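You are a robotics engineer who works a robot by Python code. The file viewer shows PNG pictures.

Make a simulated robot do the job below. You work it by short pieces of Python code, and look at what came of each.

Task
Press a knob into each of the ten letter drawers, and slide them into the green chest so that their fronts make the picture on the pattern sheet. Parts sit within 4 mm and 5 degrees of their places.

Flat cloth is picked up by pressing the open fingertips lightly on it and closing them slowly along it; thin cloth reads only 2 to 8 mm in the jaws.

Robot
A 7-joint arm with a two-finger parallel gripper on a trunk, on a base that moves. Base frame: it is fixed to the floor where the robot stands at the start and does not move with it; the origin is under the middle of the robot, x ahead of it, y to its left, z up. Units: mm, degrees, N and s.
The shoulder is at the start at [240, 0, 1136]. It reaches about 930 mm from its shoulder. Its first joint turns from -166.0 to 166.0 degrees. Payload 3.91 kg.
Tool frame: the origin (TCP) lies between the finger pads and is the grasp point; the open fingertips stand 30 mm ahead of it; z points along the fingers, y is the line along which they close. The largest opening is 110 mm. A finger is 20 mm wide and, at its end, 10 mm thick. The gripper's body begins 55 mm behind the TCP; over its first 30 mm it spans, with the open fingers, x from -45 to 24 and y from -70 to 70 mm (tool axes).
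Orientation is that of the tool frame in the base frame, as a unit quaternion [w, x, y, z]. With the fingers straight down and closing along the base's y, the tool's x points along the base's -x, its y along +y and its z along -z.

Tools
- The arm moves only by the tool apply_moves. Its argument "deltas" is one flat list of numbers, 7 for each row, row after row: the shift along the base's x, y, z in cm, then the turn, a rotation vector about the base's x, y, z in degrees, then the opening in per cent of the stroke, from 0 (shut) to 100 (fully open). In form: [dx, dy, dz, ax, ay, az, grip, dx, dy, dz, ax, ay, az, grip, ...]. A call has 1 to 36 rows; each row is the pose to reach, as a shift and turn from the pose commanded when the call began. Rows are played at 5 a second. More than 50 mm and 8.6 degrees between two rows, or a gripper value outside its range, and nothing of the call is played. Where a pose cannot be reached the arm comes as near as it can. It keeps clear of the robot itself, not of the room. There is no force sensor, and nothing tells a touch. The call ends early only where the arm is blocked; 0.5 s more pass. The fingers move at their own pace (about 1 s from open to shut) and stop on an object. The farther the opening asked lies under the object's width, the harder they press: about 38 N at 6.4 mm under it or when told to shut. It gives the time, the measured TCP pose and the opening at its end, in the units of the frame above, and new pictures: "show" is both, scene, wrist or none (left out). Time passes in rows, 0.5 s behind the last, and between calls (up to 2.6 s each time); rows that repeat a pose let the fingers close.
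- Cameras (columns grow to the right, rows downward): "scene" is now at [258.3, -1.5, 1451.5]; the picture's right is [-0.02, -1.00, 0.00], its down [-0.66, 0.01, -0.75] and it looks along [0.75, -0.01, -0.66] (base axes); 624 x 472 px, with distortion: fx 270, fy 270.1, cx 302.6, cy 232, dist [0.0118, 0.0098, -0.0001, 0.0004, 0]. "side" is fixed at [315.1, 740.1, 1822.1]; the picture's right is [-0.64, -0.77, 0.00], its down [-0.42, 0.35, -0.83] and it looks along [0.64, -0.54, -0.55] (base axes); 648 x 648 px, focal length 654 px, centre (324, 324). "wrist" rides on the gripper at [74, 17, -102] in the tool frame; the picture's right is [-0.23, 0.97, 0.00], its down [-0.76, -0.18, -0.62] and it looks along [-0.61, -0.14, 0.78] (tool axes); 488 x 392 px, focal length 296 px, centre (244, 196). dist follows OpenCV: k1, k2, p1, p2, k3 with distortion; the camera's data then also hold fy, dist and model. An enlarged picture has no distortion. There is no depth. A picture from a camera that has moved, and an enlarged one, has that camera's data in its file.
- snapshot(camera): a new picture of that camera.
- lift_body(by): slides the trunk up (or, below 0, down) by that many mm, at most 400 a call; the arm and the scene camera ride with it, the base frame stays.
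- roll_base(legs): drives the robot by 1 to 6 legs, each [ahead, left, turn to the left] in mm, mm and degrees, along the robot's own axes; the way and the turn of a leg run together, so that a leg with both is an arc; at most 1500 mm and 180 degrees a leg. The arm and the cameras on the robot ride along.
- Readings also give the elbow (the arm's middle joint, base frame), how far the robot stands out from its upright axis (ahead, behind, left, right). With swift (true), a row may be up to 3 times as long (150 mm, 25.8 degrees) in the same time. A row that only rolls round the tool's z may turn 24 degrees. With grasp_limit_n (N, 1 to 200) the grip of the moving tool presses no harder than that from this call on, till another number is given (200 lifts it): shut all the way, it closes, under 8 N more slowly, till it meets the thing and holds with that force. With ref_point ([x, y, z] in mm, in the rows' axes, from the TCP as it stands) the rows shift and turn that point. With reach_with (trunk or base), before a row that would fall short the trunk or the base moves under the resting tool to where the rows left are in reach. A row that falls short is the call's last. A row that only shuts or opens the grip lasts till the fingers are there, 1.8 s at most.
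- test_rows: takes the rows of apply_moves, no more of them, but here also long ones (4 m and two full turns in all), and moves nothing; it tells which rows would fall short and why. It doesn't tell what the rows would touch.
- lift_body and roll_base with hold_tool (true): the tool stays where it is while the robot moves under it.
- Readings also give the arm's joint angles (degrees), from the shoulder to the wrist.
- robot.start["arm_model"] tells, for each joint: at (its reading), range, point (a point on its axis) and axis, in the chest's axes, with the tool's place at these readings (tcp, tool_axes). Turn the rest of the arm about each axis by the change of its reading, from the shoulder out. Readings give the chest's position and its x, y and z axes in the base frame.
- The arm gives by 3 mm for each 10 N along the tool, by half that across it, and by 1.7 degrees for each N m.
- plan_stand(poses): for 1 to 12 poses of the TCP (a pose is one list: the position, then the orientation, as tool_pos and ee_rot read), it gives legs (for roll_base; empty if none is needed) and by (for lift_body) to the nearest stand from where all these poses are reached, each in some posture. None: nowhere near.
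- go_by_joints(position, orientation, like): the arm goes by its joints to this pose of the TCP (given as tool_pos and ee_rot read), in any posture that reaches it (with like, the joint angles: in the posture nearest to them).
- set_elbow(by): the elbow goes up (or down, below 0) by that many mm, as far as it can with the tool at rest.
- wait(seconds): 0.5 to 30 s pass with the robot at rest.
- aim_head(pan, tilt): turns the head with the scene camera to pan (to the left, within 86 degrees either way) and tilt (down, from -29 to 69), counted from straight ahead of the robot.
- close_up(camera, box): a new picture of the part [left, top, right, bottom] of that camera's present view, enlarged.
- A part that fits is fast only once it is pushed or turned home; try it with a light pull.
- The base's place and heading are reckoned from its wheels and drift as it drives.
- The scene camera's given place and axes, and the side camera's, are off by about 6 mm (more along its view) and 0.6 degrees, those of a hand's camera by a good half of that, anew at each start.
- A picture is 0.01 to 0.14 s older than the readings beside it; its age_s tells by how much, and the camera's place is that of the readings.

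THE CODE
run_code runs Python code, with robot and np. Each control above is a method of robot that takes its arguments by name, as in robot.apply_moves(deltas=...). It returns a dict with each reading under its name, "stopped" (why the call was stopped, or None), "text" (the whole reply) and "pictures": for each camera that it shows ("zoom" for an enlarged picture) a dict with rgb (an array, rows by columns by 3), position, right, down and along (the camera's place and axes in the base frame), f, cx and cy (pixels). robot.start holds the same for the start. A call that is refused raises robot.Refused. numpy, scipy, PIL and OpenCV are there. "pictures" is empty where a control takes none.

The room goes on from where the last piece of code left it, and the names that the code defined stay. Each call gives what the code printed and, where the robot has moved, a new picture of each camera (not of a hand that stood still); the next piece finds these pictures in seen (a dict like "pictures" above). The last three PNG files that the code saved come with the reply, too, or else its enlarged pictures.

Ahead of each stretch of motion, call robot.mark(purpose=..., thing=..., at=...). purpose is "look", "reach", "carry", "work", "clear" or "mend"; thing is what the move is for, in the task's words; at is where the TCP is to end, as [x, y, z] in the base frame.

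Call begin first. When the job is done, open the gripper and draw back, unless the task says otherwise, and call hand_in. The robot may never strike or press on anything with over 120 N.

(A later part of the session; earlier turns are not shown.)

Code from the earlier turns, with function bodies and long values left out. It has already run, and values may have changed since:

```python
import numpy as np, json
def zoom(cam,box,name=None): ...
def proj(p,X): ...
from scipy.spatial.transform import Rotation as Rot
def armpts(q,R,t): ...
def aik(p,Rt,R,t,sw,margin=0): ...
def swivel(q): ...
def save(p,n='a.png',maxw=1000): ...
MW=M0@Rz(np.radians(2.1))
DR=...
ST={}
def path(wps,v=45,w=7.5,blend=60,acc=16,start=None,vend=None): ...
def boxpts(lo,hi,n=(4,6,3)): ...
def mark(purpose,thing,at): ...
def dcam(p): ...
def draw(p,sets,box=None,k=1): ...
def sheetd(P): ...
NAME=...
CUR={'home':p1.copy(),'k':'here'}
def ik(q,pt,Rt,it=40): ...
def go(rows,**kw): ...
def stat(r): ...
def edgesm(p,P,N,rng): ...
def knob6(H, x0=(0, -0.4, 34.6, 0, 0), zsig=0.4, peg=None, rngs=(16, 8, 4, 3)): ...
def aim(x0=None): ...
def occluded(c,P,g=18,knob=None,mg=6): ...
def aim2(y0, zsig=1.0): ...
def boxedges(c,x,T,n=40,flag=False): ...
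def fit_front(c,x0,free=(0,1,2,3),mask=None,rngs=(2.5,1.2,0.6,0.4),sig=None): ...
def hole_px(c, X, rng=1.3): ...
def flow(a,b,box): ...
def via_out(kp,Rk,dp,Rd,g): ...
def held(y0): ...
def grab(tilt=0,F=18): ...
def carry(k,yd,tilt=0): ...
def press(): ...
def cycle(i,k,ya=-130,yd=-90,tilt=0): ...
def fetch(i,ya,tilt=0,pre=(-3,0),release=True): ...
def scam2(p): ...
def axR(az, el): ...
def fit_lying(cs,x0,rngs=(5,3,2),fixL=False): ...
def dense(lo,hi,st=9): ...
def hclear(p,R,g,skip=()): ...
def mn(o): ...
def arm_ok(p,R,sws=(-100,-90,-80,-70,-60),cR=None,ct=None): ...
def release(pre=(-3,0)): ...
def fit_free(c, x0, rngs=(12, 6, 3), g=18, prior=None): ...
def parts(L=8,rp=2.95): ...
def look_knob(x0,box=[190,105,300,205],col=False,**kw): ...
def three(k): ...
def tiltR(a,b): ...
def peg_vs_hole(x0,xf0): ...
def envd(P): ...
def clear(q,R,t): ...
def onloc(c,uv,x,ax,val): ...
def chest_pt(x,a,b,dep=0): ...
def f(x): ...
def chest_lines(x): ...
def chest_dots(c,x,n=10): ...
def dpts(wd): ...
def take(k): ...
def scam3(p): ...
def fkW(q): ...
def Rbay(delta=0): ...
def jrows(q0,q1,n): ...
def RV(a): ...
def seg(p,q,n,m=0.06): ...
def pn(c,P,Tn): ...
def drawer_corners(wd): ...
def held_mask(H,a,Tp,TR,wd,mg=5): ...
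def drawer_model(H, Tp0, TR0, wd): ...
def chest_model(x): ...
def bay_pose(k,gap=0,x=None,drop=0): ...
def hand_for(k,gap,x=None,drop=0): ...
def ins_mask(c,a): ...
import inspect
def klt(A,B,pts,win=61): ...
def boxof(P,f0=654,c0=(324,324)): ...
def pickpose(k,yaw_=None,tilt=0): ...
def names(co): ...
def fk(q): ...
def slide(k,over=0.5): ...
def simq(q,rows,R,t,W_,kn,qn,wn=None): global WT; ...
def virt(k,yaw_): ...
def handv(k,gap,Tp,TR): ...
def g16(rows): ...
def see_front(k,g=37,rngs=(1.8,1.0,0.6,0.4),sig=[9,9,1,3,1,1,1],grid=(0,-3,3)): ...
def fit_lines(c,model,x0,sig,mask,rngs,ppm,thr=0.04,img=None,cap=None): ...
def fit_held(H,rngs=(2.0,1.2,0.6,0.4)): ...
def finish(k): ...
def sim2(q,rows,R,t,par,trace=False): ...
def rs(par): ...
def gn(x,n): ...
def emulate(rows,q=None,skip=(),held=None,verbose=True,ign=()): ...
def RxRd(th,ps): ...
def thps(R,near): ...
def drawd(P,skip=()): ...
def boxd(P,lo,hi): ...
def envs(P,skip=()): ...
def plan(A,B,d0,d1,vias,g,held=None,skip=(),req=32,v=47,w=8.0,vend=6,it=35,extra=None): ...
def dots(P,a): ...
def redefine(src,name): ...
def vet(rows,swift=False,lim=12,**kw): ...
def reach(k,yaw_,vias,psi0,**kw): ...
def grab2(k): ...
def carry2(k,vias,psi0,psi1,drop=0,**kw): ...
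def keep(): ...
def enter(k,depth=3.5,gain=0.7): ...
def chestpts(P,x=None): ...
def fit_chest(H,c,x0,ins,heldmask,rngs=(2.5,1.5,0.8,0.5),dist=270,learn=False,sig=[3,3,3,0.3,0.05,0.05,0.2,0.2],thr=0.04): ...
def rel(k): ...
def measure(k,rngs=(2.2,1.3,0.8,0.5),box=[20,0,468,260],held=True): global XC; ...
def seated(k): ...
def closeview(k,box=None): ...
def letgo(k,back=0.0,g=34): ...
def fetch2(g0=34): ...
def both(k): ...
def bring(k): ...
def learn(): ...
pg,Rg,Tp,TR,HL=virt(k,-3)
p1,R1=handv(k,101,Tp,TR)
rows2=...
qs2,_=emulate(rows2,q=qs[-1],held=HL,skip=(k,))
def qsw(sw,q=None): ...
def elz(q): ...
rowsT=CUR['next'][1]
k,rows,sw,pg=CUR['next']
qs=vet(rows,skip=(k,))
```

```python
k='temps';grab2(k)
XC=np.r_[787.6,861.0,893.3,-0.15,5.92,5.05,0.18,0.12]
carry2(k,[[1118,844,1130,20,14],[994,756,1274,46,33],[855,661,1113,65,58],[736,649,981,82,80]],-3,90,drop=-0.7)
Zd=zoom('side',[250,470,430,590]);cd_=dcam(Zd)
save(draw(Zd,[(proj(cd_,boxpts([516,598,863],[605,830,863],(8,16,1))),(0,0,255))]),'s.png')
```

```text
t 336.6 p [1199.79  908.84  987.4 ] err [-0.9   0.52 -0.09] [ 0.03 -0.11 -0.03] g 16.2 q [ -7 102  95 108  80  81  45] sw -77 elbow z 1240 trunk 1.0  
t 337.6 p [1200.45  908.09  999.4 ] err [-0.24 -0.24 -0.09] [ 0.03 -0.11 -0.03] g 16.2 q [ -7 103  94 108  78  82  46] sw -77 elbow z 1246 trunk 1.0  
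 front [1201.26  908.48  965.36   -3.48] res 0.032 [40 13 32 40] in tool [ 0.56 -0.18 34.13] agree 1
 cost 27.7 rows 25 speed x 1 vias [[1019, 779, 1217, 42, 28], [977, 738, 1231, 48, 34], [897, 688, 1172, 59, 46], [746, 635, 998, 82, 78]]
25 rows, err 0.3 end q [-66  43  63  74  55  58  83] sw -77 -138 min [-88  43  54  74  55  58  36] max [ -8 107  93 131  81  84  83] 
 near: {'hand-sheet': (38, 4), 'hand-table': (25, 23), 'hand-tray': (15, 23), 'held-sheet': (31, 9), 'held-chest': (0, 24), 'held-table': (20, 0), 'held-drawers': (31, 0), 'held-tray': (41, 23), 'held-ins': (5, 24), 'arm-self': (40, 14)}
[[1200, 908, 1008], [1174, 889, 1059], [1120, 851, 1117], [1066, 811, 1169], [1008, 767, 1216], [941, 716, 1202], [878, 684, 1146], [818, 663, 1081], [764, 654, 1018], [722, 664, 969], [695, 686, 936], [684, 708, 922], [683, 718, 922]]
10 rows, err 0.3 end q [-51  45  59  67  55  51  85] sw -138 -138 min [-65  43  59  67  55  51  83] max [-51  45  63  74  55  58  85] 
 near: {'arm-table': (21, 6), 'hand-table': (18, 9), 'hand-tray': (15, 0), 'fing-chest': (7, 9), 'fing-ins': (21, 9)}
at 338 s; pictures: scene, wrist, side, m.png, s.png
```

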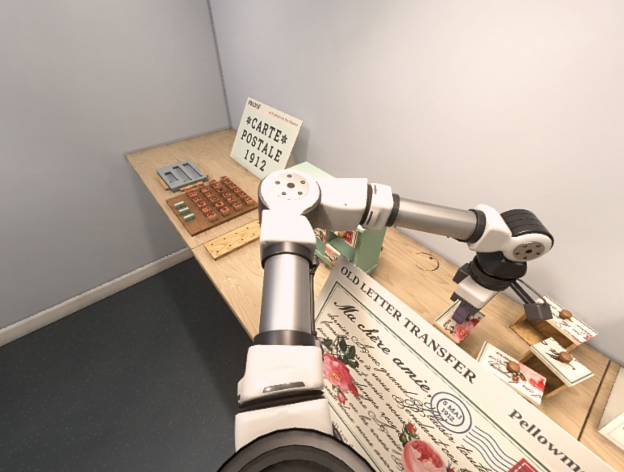

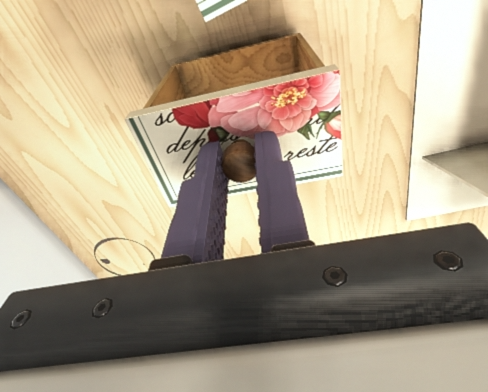

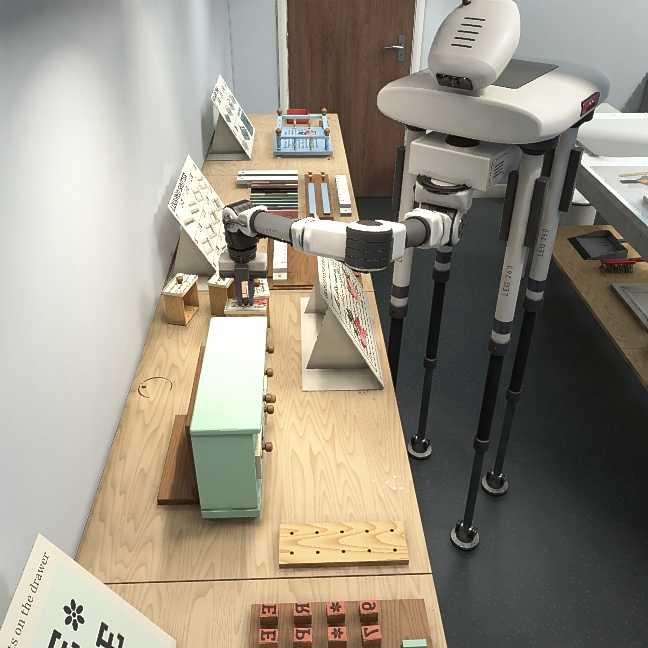

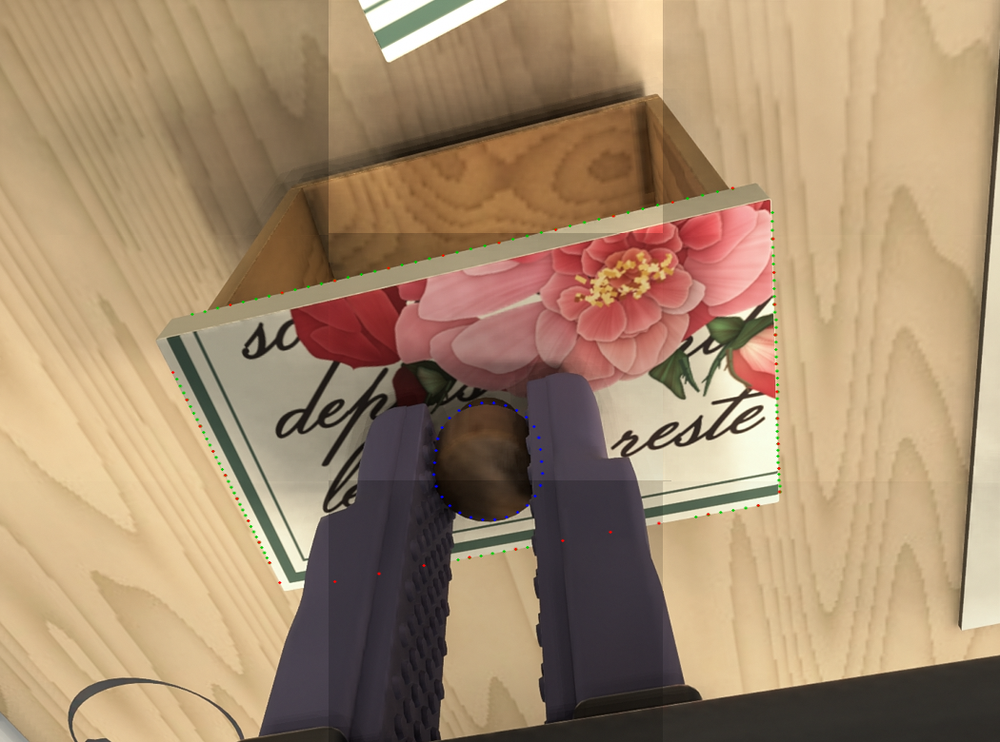

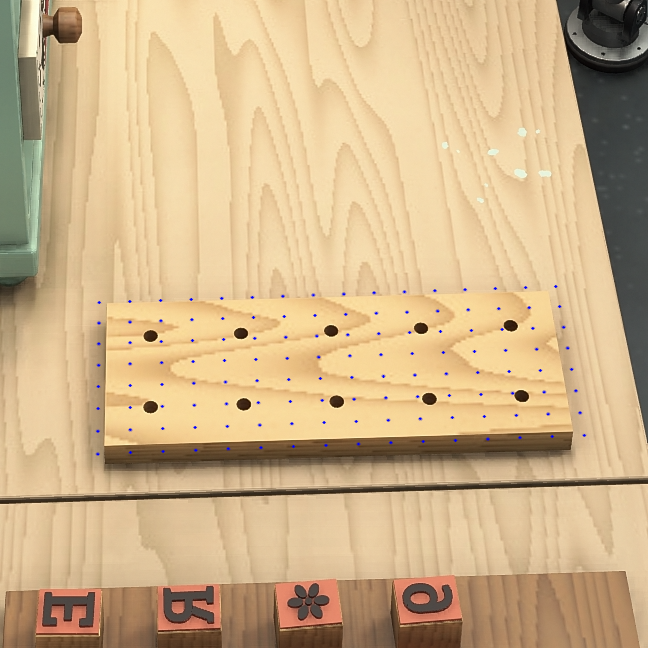

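```python
bring(k)
```

```text
t 343.0 p [683.59 719.76 919.5 ] err [ 0.3   1.63 -2.13] [-0.04  0.28  0.06] g 16.2 q [-65  42  62  74  57  59  83] sw -140 elbow z 909 trunk 1.0  
 held [ 0.09 -0.11 -0.04 -0.07 -0.21 -0.01] med 0.16 {'b110': (30, -0.0), 'b210': (26, -0.0), 'b211': (26, 0.1), 'f001': (30, 0.0), 'f011': (27, -0.0), 'f101': (9, 0.8), 'f110': (30, -0.1)}
  fit [787.43 860.74 893.85  -0.2    0.15   0.05] sd [0.24 0.43 0.14] med 0.15 bare 46 {'25c': (0, [-0.9, -0.0, 0.2]), 'here': (0, [-1.0, -0.0, 0.6]), 'ecris': (1, [-1.2, 0.2, 0.5]), 'pend': (9, [-1.1, 0.1, 0.2]), 'ie': (0, [-1.1, -0.4, 0.5]), 'fam': (30, [-1.1, -0.4, 0.4])}
 back off: up -0.02 left -0.12 gap 5.3 | front up 0.32 left -0.08 out 100.8 | ang [-0.02  0.19 -0.05]
at 343 s; pictures: scene, wrist, side, m.png
```

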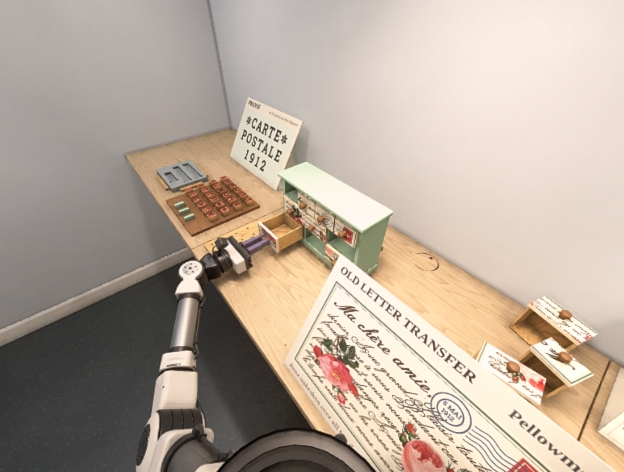

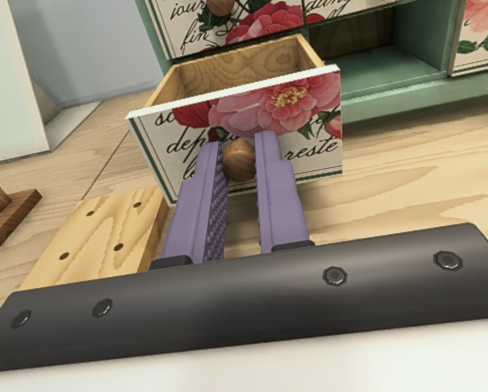

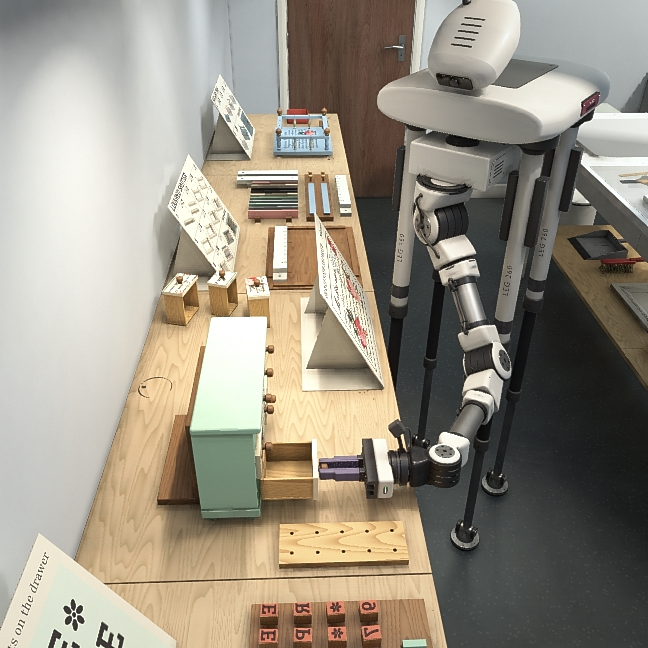

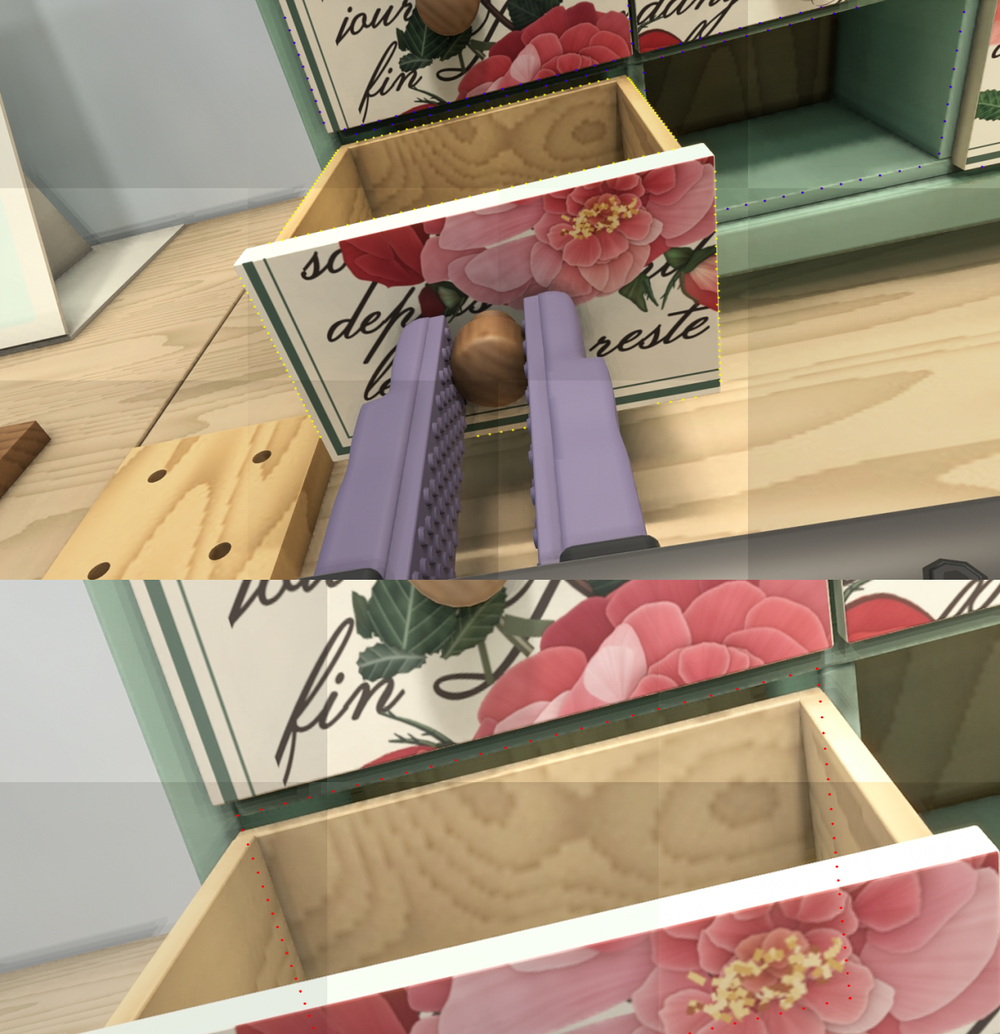

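```python
redefine(inspect.getsource(slide).replace('over=0.5','over=1.1'),'slide')
learn();finish(k)
```

```text
fit [787.39 860.74 893.87  -0.24   0.13   0.04] sd [0.25 0.43 0.15] med 0.15 bare 46 {'25c': (0, [-0.9, -0.0, 0.2]), 'here': (0, [-1.0, -0.0, 0.6]), 'ecris': (1, [-1.2, 0.2, 0.5]), 'pend': (9, [-1.1, 0.1, 0.2]), 'ie': (0, [-1.1, -0.4, 0.5]), 'fam': (30, [-1.1, -0.4, 0.4])}
t 343.9 p [683.37 726.11 919.9 ] err [ 0.1  -0.78 -1.46] [ 0.05  0.03 -0.1 ] g 16.2 q [-64  42  61  74  56  58  83] sw -140 elbow z 909 trunk 1.0  
  fit [787.03 861.48 892.89  -0.21   0.11   0.28] sd [0.23 0.37 0.12] med 0.11 bare 32 {'25c': (0, [-0.9, -0.0, 0.2]), 'here': (0, [-1.0, -0.0, 0.6]), 'ecris': (1, [-1.2, 0.2, 0.5]), 'pend': (10, [-1.0, 0.1, 0.1]), 'ie': (0, [-1.1, -0.4, 0.5]), 'fam': (31, [-1.0, -0.5, 0.3])}
 back off: up 0.54 left -0.68 gap -2.8 | front up 0.56 left -0.68 out 92.8 | ang [-0.    0.01  0.22]
 chest shift [-0.4   0.74 -0.96]
True
 stroke {('arm', 'table'): 19, ('hand', 'table'): 16, ('hand', 'tray'): 14, ('fing', 'chest'): 6, ('fing', 'ins'): 23}
t 346.2 p [682.57 818.9  919.  ] err [-0.34 -1.88 -0.77] [ 0.   -0.08  0.01] g 16.2 q [-51  45  59  67  55  51  86] sw -139 elbow z 924 trunk 1.0  
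  fit [787.47 862.73 892.7   -0.21   0.14   0.25] sd [0.16 0.5  0.25] med 0.11 bare 20 {'25c': (0, [-0.9, -0.0, 0.2]), 'here': (0, [-1.0, -0.0, 0.6]), 'ecris': (0, [-1.2, 0.2, 0.5]), 'pend': (7, [-1.1, 0.1, 0.1]), 'ie': (0, [-1.1, -0.4, 0.5]), 'fam': (19, [-1.1, -0.4, 0.4])}
 seated: up -0.94 left 0.47 out 0.18
at 346 s; pictures: scene, wrist, side, m.png
```

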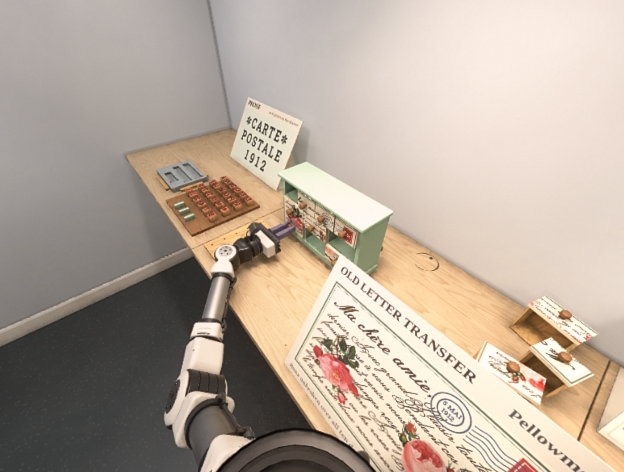

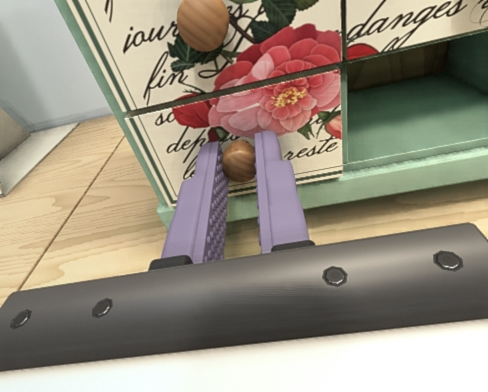

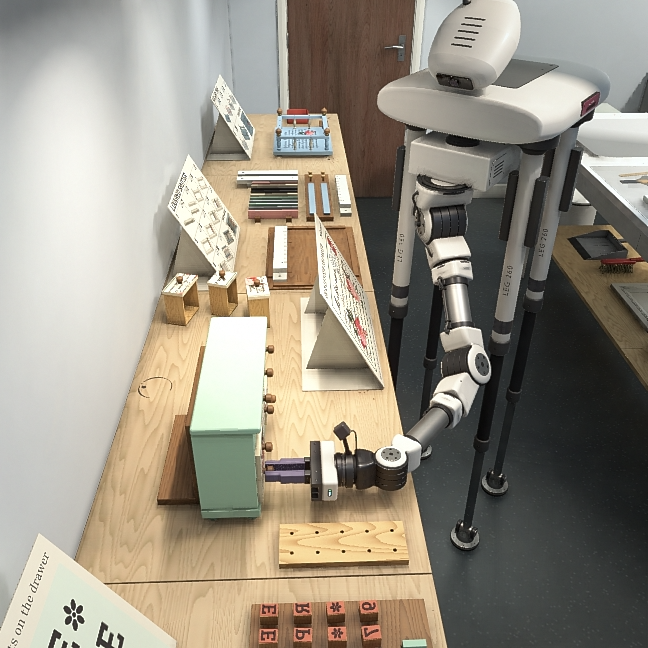

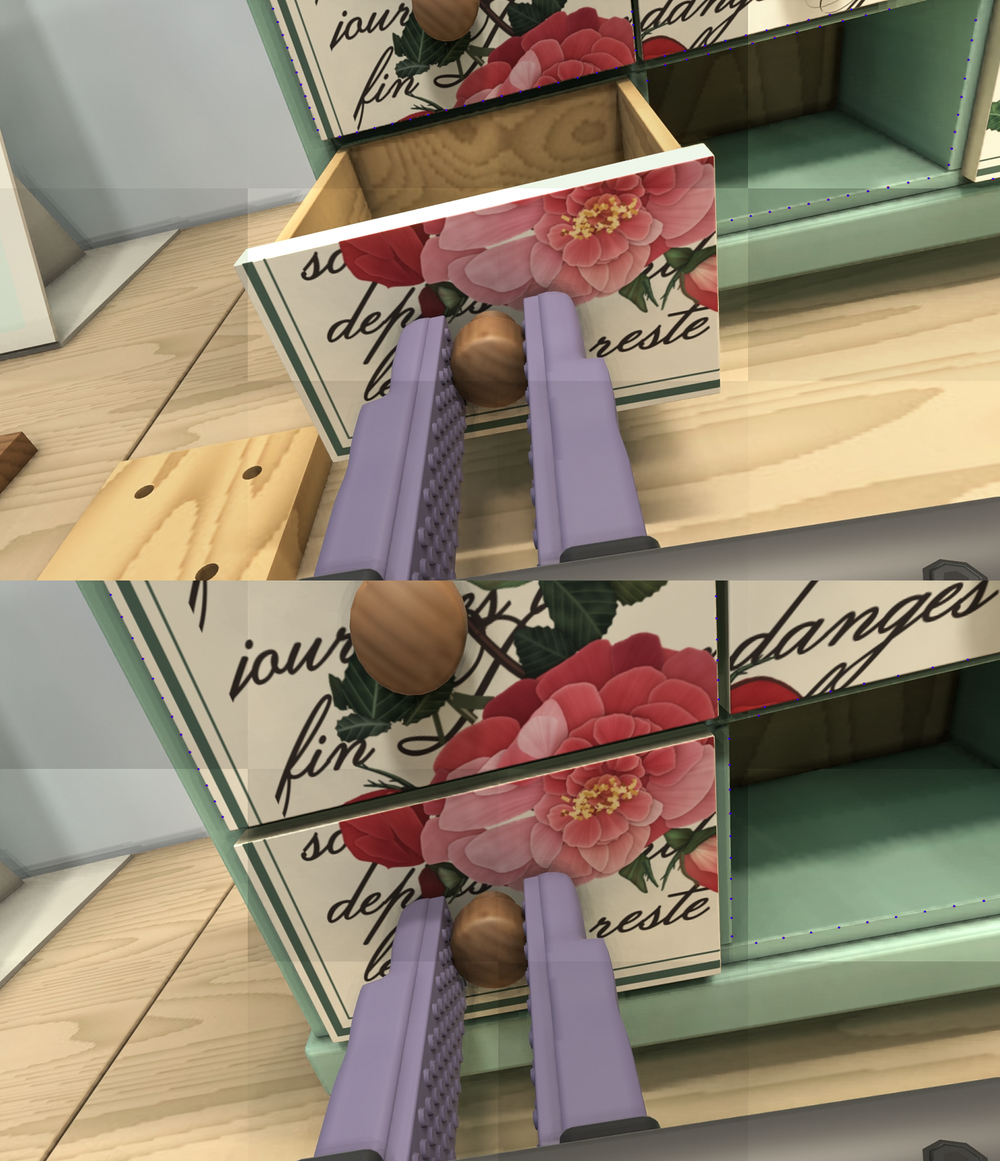

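```python
k='roses';y=DR[k][1]+5
qs=reach(k,y,[[760,750,1050,75,60],[900,780,1170,52,15],[1070,860,1190,28,-35],[1260,1020,1110,8,-85]],90)
print(np.round([r[0] for r in CUR['next'][1]]).astype(int).tolist())
pg,Rg,Tp,TR,HL=virt(k,y);p1,R1=handv(k,101,Tp,TR)
rows2,_=plan((pg+[0,0,12],Rg,y),(p1,R1,95),[0,0,40],[0,-25,0],[[1240,1020,1150,12,-70],[1040,800,1270,42,-10],[890,690,1160,65,40],[810,660,980,84,82]],16,held=HL,skip=(k,))
qs2,_=emulate(rows2,q=qs[-1],held=HL,skip=(k,))
_=emulate(g16(path([(handv(k,0,Tp,TR)[0],R1,0)],start=(p1,R1,0),v=22,acc=7,vend=3)),q=qs2[-1])
save(CUR['img'],'m.png')
```

```text
cost 37.5 rows 33 speed x 1 vias [[833, 750, 1039, 69, 48], [932, 816, 1190, 51, 11], [1063, 919, 1127, 35, -25], [1197, 1001, 1094, 20, -57]]
33 rows, err 0.3 end q [ 31  94  93  58  85  90 154] sw -139 -86 min [-75  44  59  58  55  48  63] max [ 31 102  93 124  96  92 154] 
 near: {'arm-sheet': (22, 32), 'arm-table': (19, 0), 'elbow-sheet': (25, 32), 'hand-sheet': (32, 12), 'hand-table': (17, 0), 'hand-wall': (26, 32), 'hand-tray': (14, 0), 'fing-chest': (15, 0), 'fing-ins': (5, 1)}
[[683, 811, 920], [691, 790, 926], [713, 776, 944], [738, 769, 964], [762, 765, 984], [786, 763, 1006], [810, 763, 1029], [832, 767, 1053], [854, 773, 1078], [875, 782, 1102], [896, 794, 1125], [917, 808, 1143], [939, 824, 1155], [963, 841, 1159], [987, 860, 1157], [1013, 879, 1150], [1040, 899, 1141], [1067, 918, 1130], [1096, 938, 1121], [1124, 956, 1112], [1152, 974, 1104], [1179, 991, 1097], [1205, 1007, 1089], [1230, 1023, 1082], [1254, 1038, 1073], [1276, 1052, 1065], [1295, 1065, 1056], [1311, 1075, 1046], [1324, 1083, 1033], [1333, 1089, 1016], [1335, 1090, 1000], [1336, 1090, 991], [1336, 1090, 987]]
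 cost 38.6 rows 33 speed x 1 vias [[1221, 1025, 1131, 19, -64], [1058, 750, 1223, 48, 2], [908, 708, 1216, 65, 36], [819, 631, 988, 82, 77]]
33 rows, err 0.3 end q [-84  32  76  98  68  55  68] sw -86 -145 min [-96  32  53  58  68  55  55] max [ 31 105  92 137  90  92 155] 
 near: {'arm-sheet': (31, 0), 'arm-table': (42, 32), 'elbow-sheet': (34, 0), 'hand-table': (20, 31), 'hand-wall': (26, 0), 'held-sheet': (31, 19), 'held-chest': (0, 32), 'held-table': (21, 0), 'held-wall': (43, 0), 'held-drawers': (32, 3), 'held-ins': (5, 31), 'arm-self': (25, 25)}
10 rows, err 0.2 end q [-66  34  71  92  70  44  68] sw -145 -144 min [-83  32  71  92  68  44  68] max [-66  34  76  98  70  54  68] 
 near: {'arm-table': (9, 9), 'hand-table': (19, 9), 'fing-chest': (6, 9), 'fing-ins': (20, 8)}
at 346 s; pictures: scene, wrist, side, m.png
```

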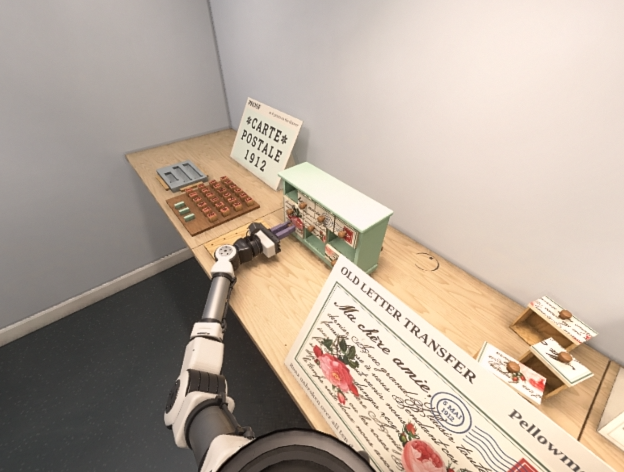

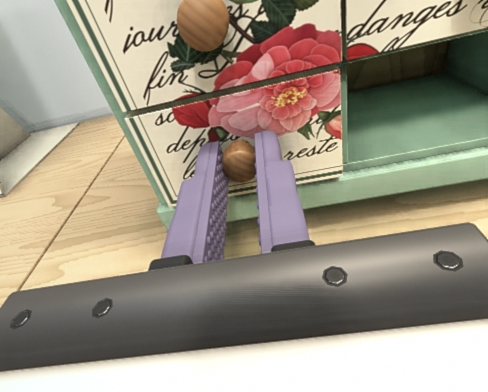

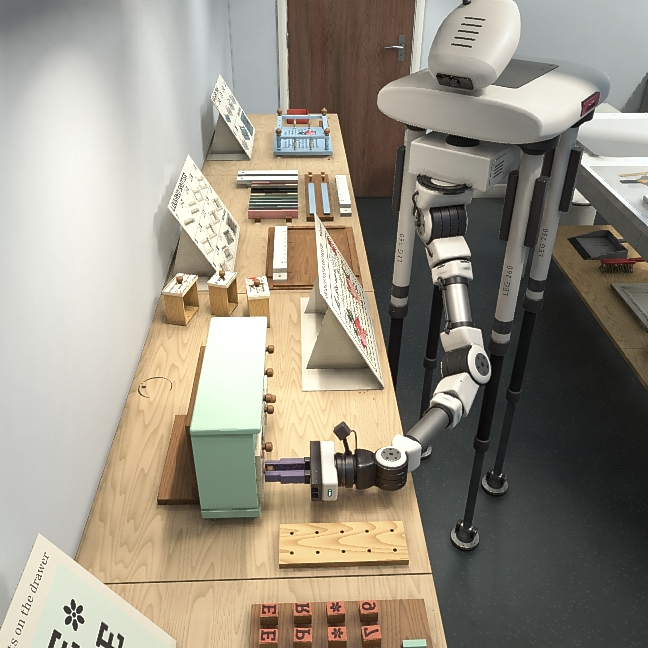

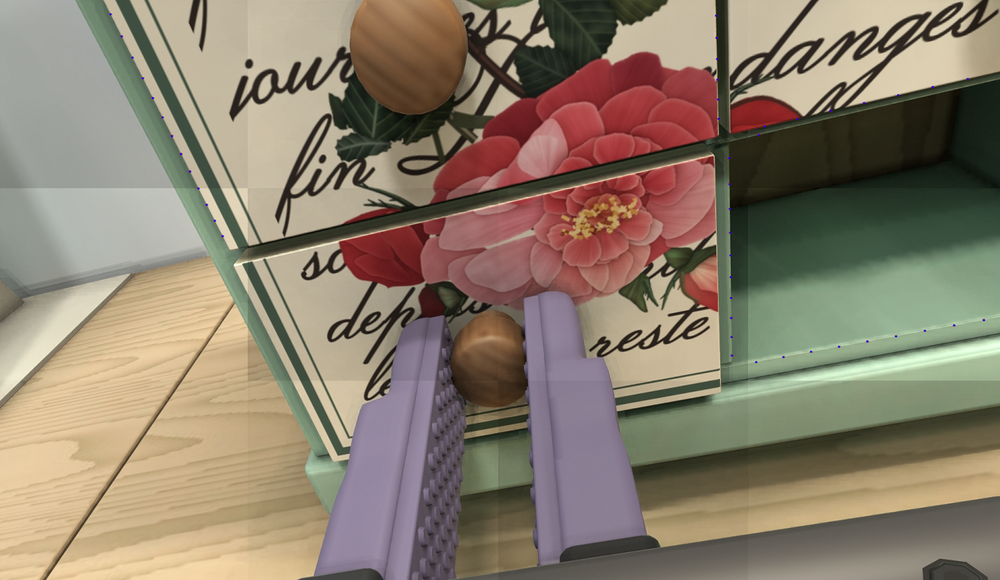

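```python
fetch2()
```

```text
t 347.0 p [682.15 819.83 917.6 ] err [-0.76 -0.35 -2.17] [ 0.04 -0.01 -0.14] g 37.0 q [-50  45  59  67  55  51  86] sw -139 elbow z 924 trunk 1.0  
t 354.0 p [1334.06 1090.02  985.4 ] err [-1.5  -0.4  -1.57] [ 0.    0.   -0.24] g 37.0 q [ 31  95  94  58  84  89 154] sw -84 elbow z 1192 trunk 1.0  
 front [1335.84 1090.91  953.39 -106.02] res 0.022 [40 17 19 32] in tool [-0.53 -0.19 33.58] agree 5
at 354 s; pictures: scene, wrist, side, m.png
```

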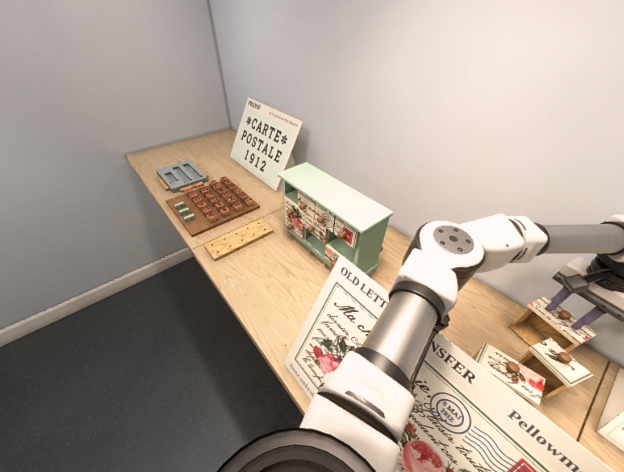

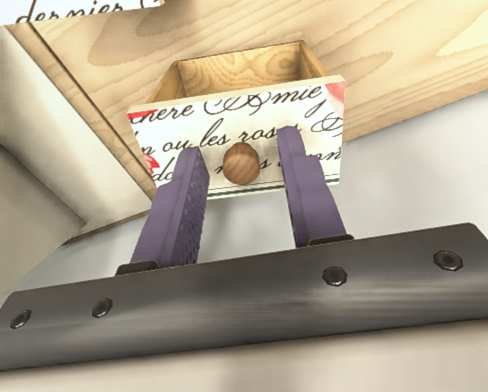

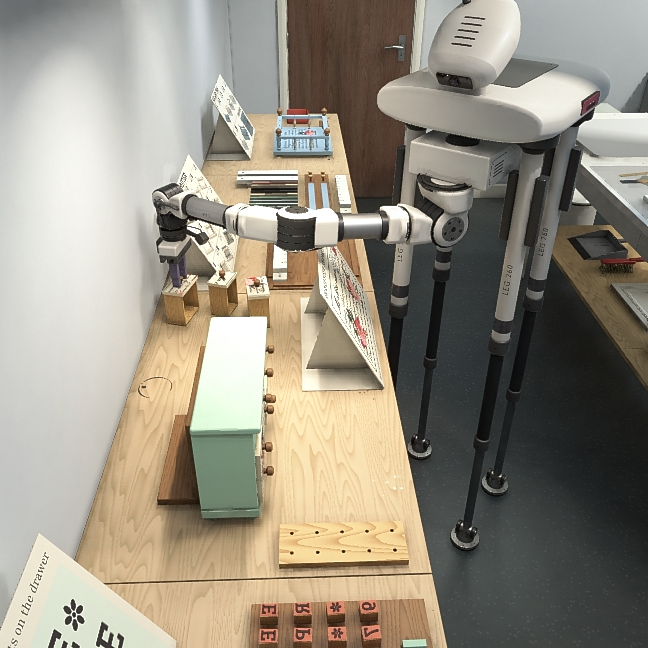

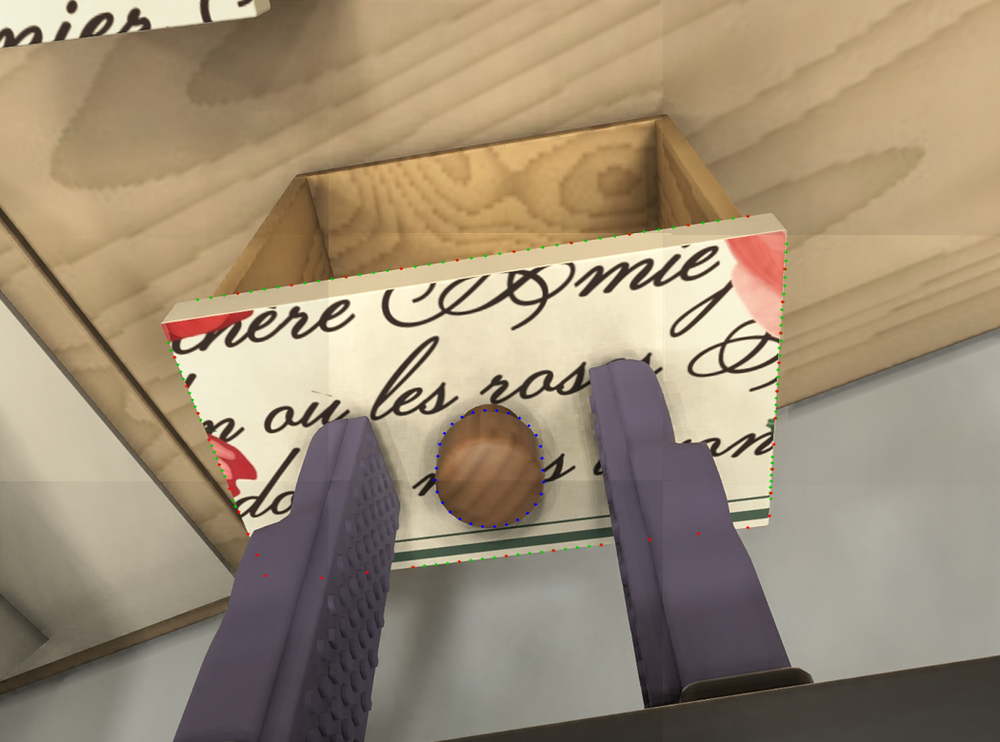

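```python
k='roses';grab2(k)
XC=np.r_[787.4,861.0,893.4,-0.18,5.92,5.05,0.15,0.12]
carry2(k,[[1221,1025,1131,19,-64],[1058,750,1223,48,2],[908,708,1216,65,36],[819,631,988,82,77]],y,95,drop=-0.7)
```

```text
t 355.0 p [1336.01 1091.41  985.6 ] err [ 0.5   0.13 -1.19] [ 0.    0.   -0.13] g 16.4 q [ 31  95  94  58  84  89 155] sw -84 elbow z 1196 trunk 1.0  
t 356.0 p [1336.2  1091.67  997.  ] err [ 0.69  0.39 -1.79] [ 0.    0.   -0.24] g 16.4 q [ 31  96  94  58  83  90 155] sw -84 elbow z 1200 trunk 1.0  
 front [1335.76 1091.08  965.6  -106.22] res 0.024 [40 11 31 32] in tool [ 0.14 -0.28 33.19] agree 1
 cost 38.5 rows 34 speed x 1 vias [[1207, 1004, 1130, 24, -56], [1033, 736, 1208, 53, 9], [927, 715, 1230, 62, 27], [830, 634, 1008, 80, 72]]
34 rows, err 0.3 end q [-85  33  79  98  66  53  69] sw -84 -142 min [-96  33  54  58  66  53  57] max [ 31 105  93 139  94  91 155] 
 near: {'arm-sheet': (35, 0), 'arm-table': (44, 33), 'elbow-sheet': (38, 0), 'hand-table': (21, 33), 'hand-wall': (25, 0), 'held-sheet': (31, 18), 'held-chest': (0, 33), 'held-table': (21, 0), 'held-wall': (42, 0), 'held-drawers': (31, 4), 'held-ins': (5, 33), 'arm-self': (22, 25)}
Traceback (most recent call last):
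  File "code166", line 3, in <module>
    carry2(k,[[1221,1025,1131,19,-64],[1058,750,1223,48,2],[908,708,1216,65,36],[819,631,988,82,77]],y,95,drop=-0.7)
    ~~~~~~^^^^^^^^^^^^^^^^^^^^^^^^^^^^^^^^^^^^^^^^^^^^^^^^^^^^^^^^^^^^^^^^^^^^^^^^^^^^^^^^^^^^^^^^^^^^^^^^^^^^^^^^^^
  File "code139", line 6, in carry2
    qs=vet(rows,held=CUR['HELD']);print(np.round([r[0] for r in rows]).astype(int)[::2].tolist())
AssertionError: would fall short: row 28 (row 28: joint 6, 7 at its end (1 is at the shoulder); short by 16.0 mm and 221.0 degrees; another posture of the arm reaches the last pose; with reach_with the robot looks for a place from which the rows are in reach)
at 356 s; pictures: scene, wrist, side, m.png
```

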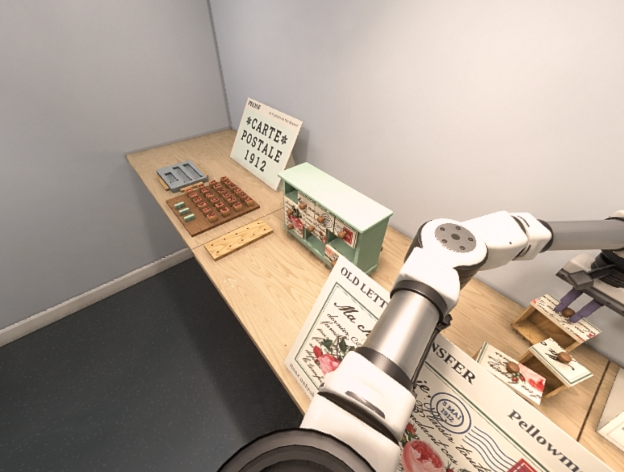

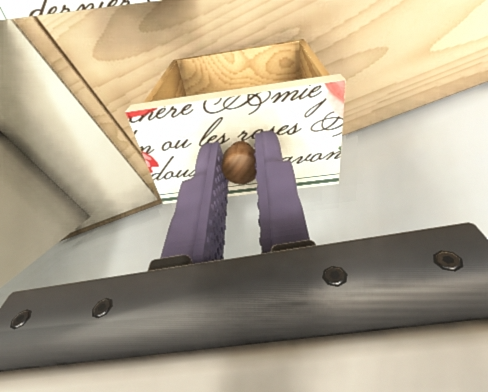

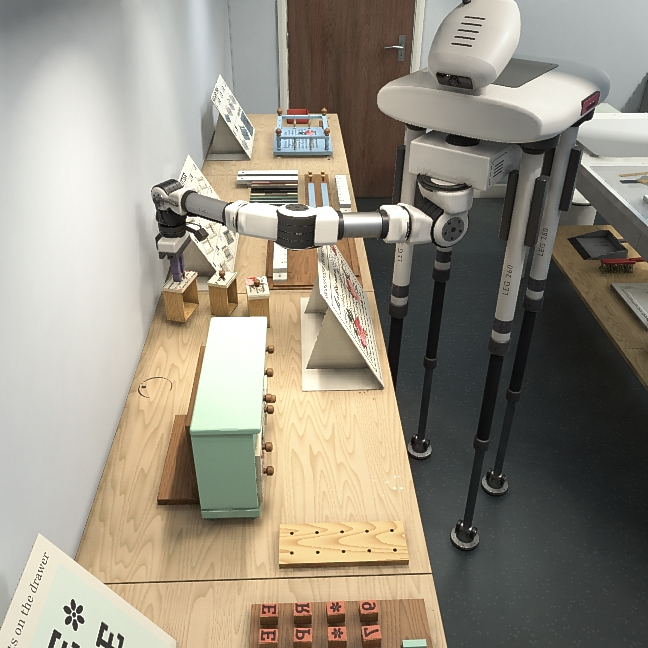

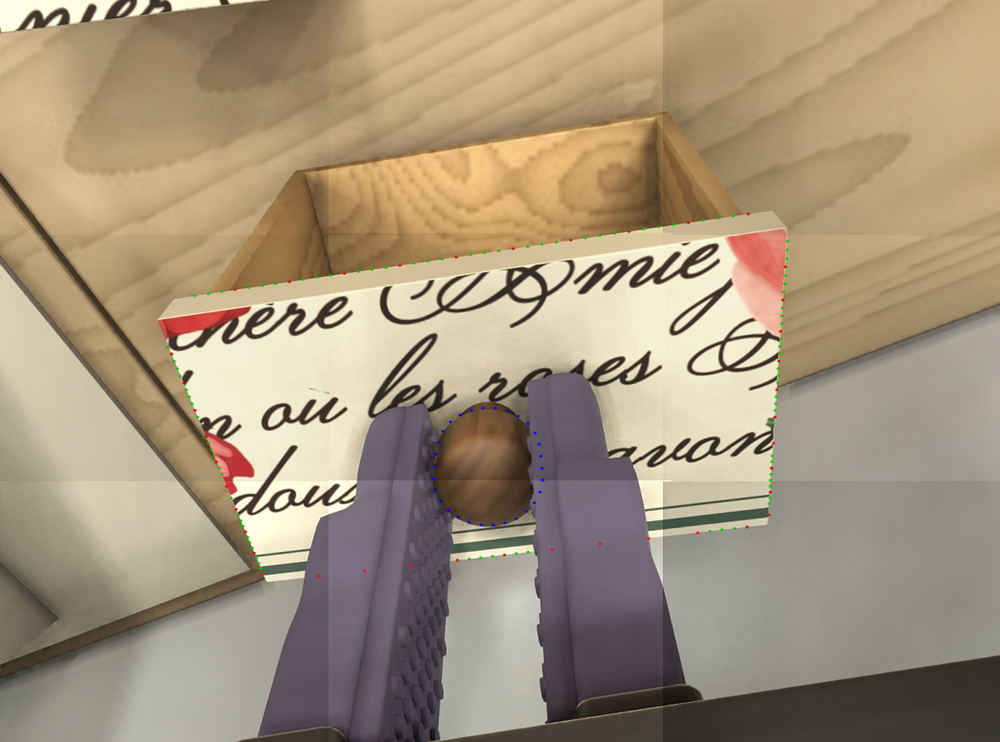

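```python
def deltas(rows):
    d=[];prev=np.zeros(3)
    for p,R,g in rows:
        rv=np.degrees(Rot.from_matrix(R@ST['cRot'].T).as_rotvec());n=np.linalg.norm(rv)
        if n>90:
            alt=rv*(1-360/n)
            if np.linalg.norm(alt-prev)<np.linalg.norm(rv-prev): rv=alt
        prev=rv;d+=list(MW@(p-ST['cp'])/10)+list(MW@rv)+[min(100,max(0,g))]
    return [float(round(x,4)) for x in d]
carry2(k,[[1207,1004,1130,24,-56],[1033,736,1208,53,9],[927,715,1230,62,27],[830,634,1008,80,72]],y,95,drop=-0.7)
D_=np.array(deltas(CUR['carry'][0])).reshape(-1,7);print(np.round(np.linalg.norm(D_[:,3:6],axis=1)),np.round(np.linalg.norm(np.diff(D_[:,3:6],axis=0),axis=1),1))
save(CUR['img'],'m.png')
```

```text
cost 38.5 rows 34 speed x 1 vias [[1203, 1004, 1132, 24, -56], [1032, 732, 1211, 52, 9], [927, 721, 1227, 62, 27], [832, 630, 1013, 80, 72]]
34 rows, err 0.3 end q [-85  33  79  98  66  53  69] sw -84 -142 min [-97  33  54  58  66  53  57] max [ 31 105  93 139  93  91 155] 
 near: {'arm-sheet': (35, 0), 'arm-table': (44, 33), 'elbow-sheet': (38, 0), 'hand-table': (21, 33), 'hand-wall': (25, 0), 'held-sheet': (31, 20), 'held-chest': (0, 33), 'held-table': (21, 0), 'held-wall': (42, 0), 'held-drawers': (32, 4), 'held-ins': (5, 33), 'arm-self': (21, 25)}
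[[1335, 1091, 1008], [1310, 1075, 1051], [1270, 1045, 1083], [1230, 1009, 1110], [1190, 966, 1133], [1151, 915, 1154], [1111, 860, 1173], [1070, 806, 1191], [1022, 757, 1207], [966, 724, 1211], [916, 701, 1175], [880, 676, 1115], [848, 658, 1049], [822, 658, 994], [803, 673, 954], [791, 696, 929], [787, 716, 922]]
10 rows, err 0.3 end q [-67  35  73  92  68  43  68] sw -142 -142 min [-84  33  73  92  66  43  68] max [-67  35  79  98  68  53  69] 
 near: {'arm-table': (11, 9), 'hand-table': (19, 3), 'fing-chest': (7, 9), 'fing-ins': (19, 9)}
[  0.   3.  10.  18.  26.  33.  41.  49.  57.  64.  72.  80.  87.  95. 102. 109. 117. 124. 131. 137. 144. 151. 157. 163. 169. 174. 179. 183. 186. 188. 190. 191. 191.
 191.] [2.9 6.8 7.9 7.9 7.9 7.9 7.9 7.9 7.9 7.9 7.9 8.  8.  8.  8.1 8.2 8.2 8.4 8.5 8.6 8.8 9.  9.3 9.5 9.  8.3 7.4 6.5 5.4 4.3 2.3 0.4 0. ]
at 356 s; pictures: scene, wrist, side, m.png
```

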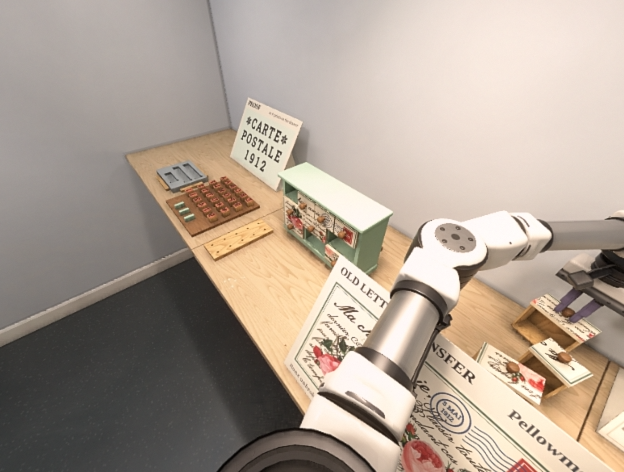

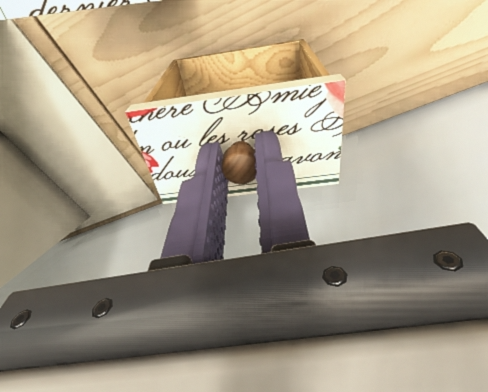

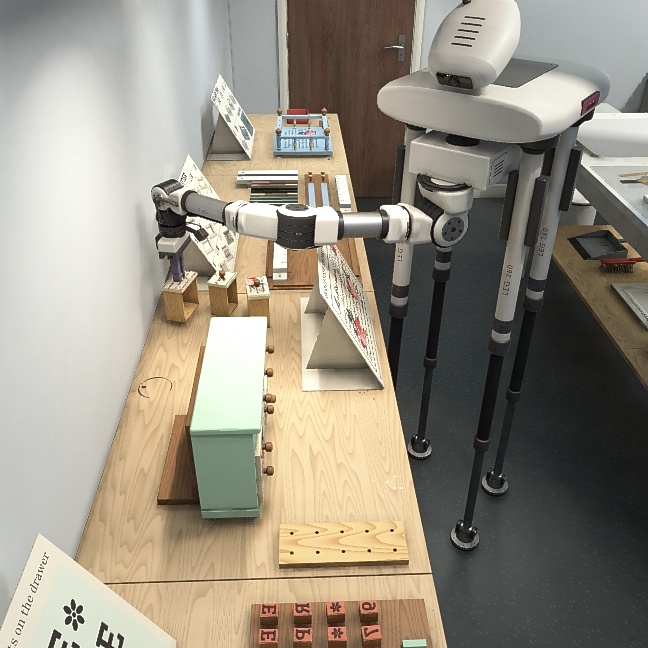

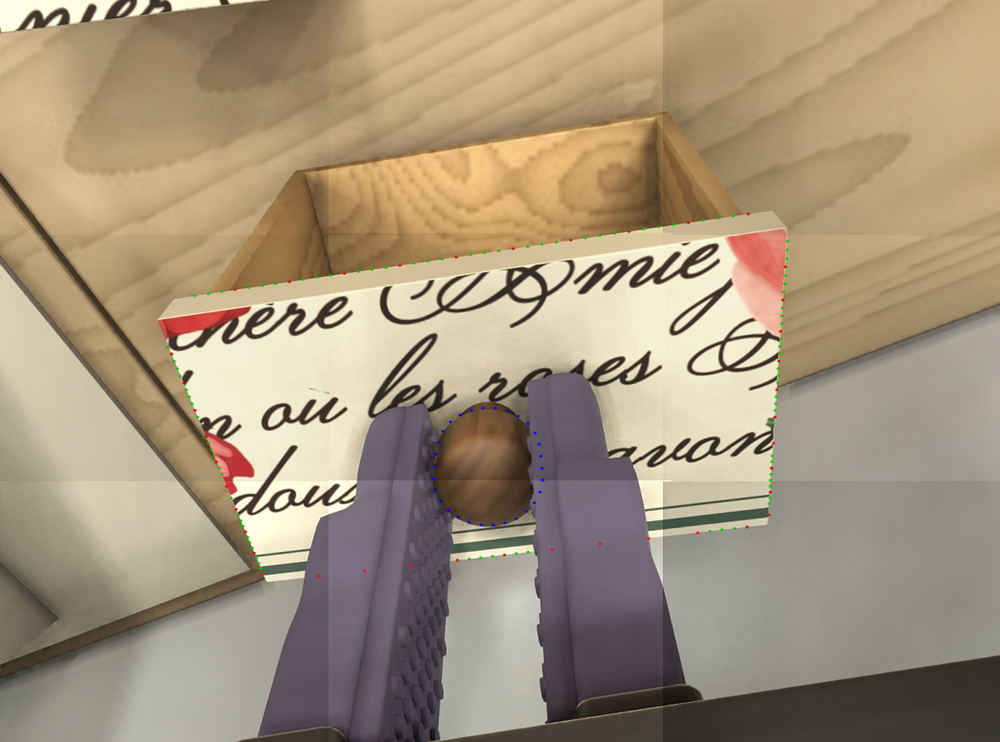

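```python
rows,sw=CUR['carry'];mark('carry',NAME[k]+' to its bay',rows[-1][0]);go(rows)
if swivel(ST['q'])<-138:
    dz=elz(qsw(-131))-elz(ST['q']);print(dz);stat(robot.set_elbow(by=float(round(dz))))
measure(k,rngs=(2.8,1.6,0.9,0.5));both(k)
```

```text
t 363.0 p [788.21 719.28 920.5 ] err [ 1.09  0.51 -1.54] [-0.19  0.2  -0.2 ] g 16.4 q [-83  30  74  98  70  57  67] sw -147 elbow z 859 trunk 1.0  
41.16738310356027
t 363.9 p [787.74 719.07 920.6 ] err [ 0.63  0.3  -1.44] [ 0.12 -0.24 -0.04] g 16.4 q [-87  41  87  98  56  46  74] sw -132 elbow z 895 trunk 1.0  
 held [ 0.01 -0.02  0.15 -0.09 -0.18 -0.07] med 0.19 {'b110': (30, 0.0), 'b210': (26, -0.1), 'b211': (26, 0.1), 'f001': (30, 0.0), 'f011': (30, 0.0), 'f101': (8, 0.6), 'f110': (30, -0.1)}
  fit [786.97 862.75 892.96  -0.77   0.14   0.16] sd [0.2  0.47 0.11] med 0.19 bare 28 {'25c': (0, [-0.9, -0.0, 0.2]), 'here': (0, [-1.0, -0.0, 0.6]), 'ecris': (28, [-1.3, 0.2, 0.6]), 'pend': (24, [-1.1, 0.4, 0.2]), 'ie': (0, [-1.1, -0.4, 0.5]), 'fam': (16, [-1.1, -0.4, 0.3]), 'temps': (24, [-1.3, -0.2, 0.2])}
 back off: up 0.84 left -0.70 gap 7.0 | front up 1.13 left -1.58 out 102.6 | ang [0.49 0.16 0.1 ]
at 364 s; pictures: scene, wrist, side, m.png
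```

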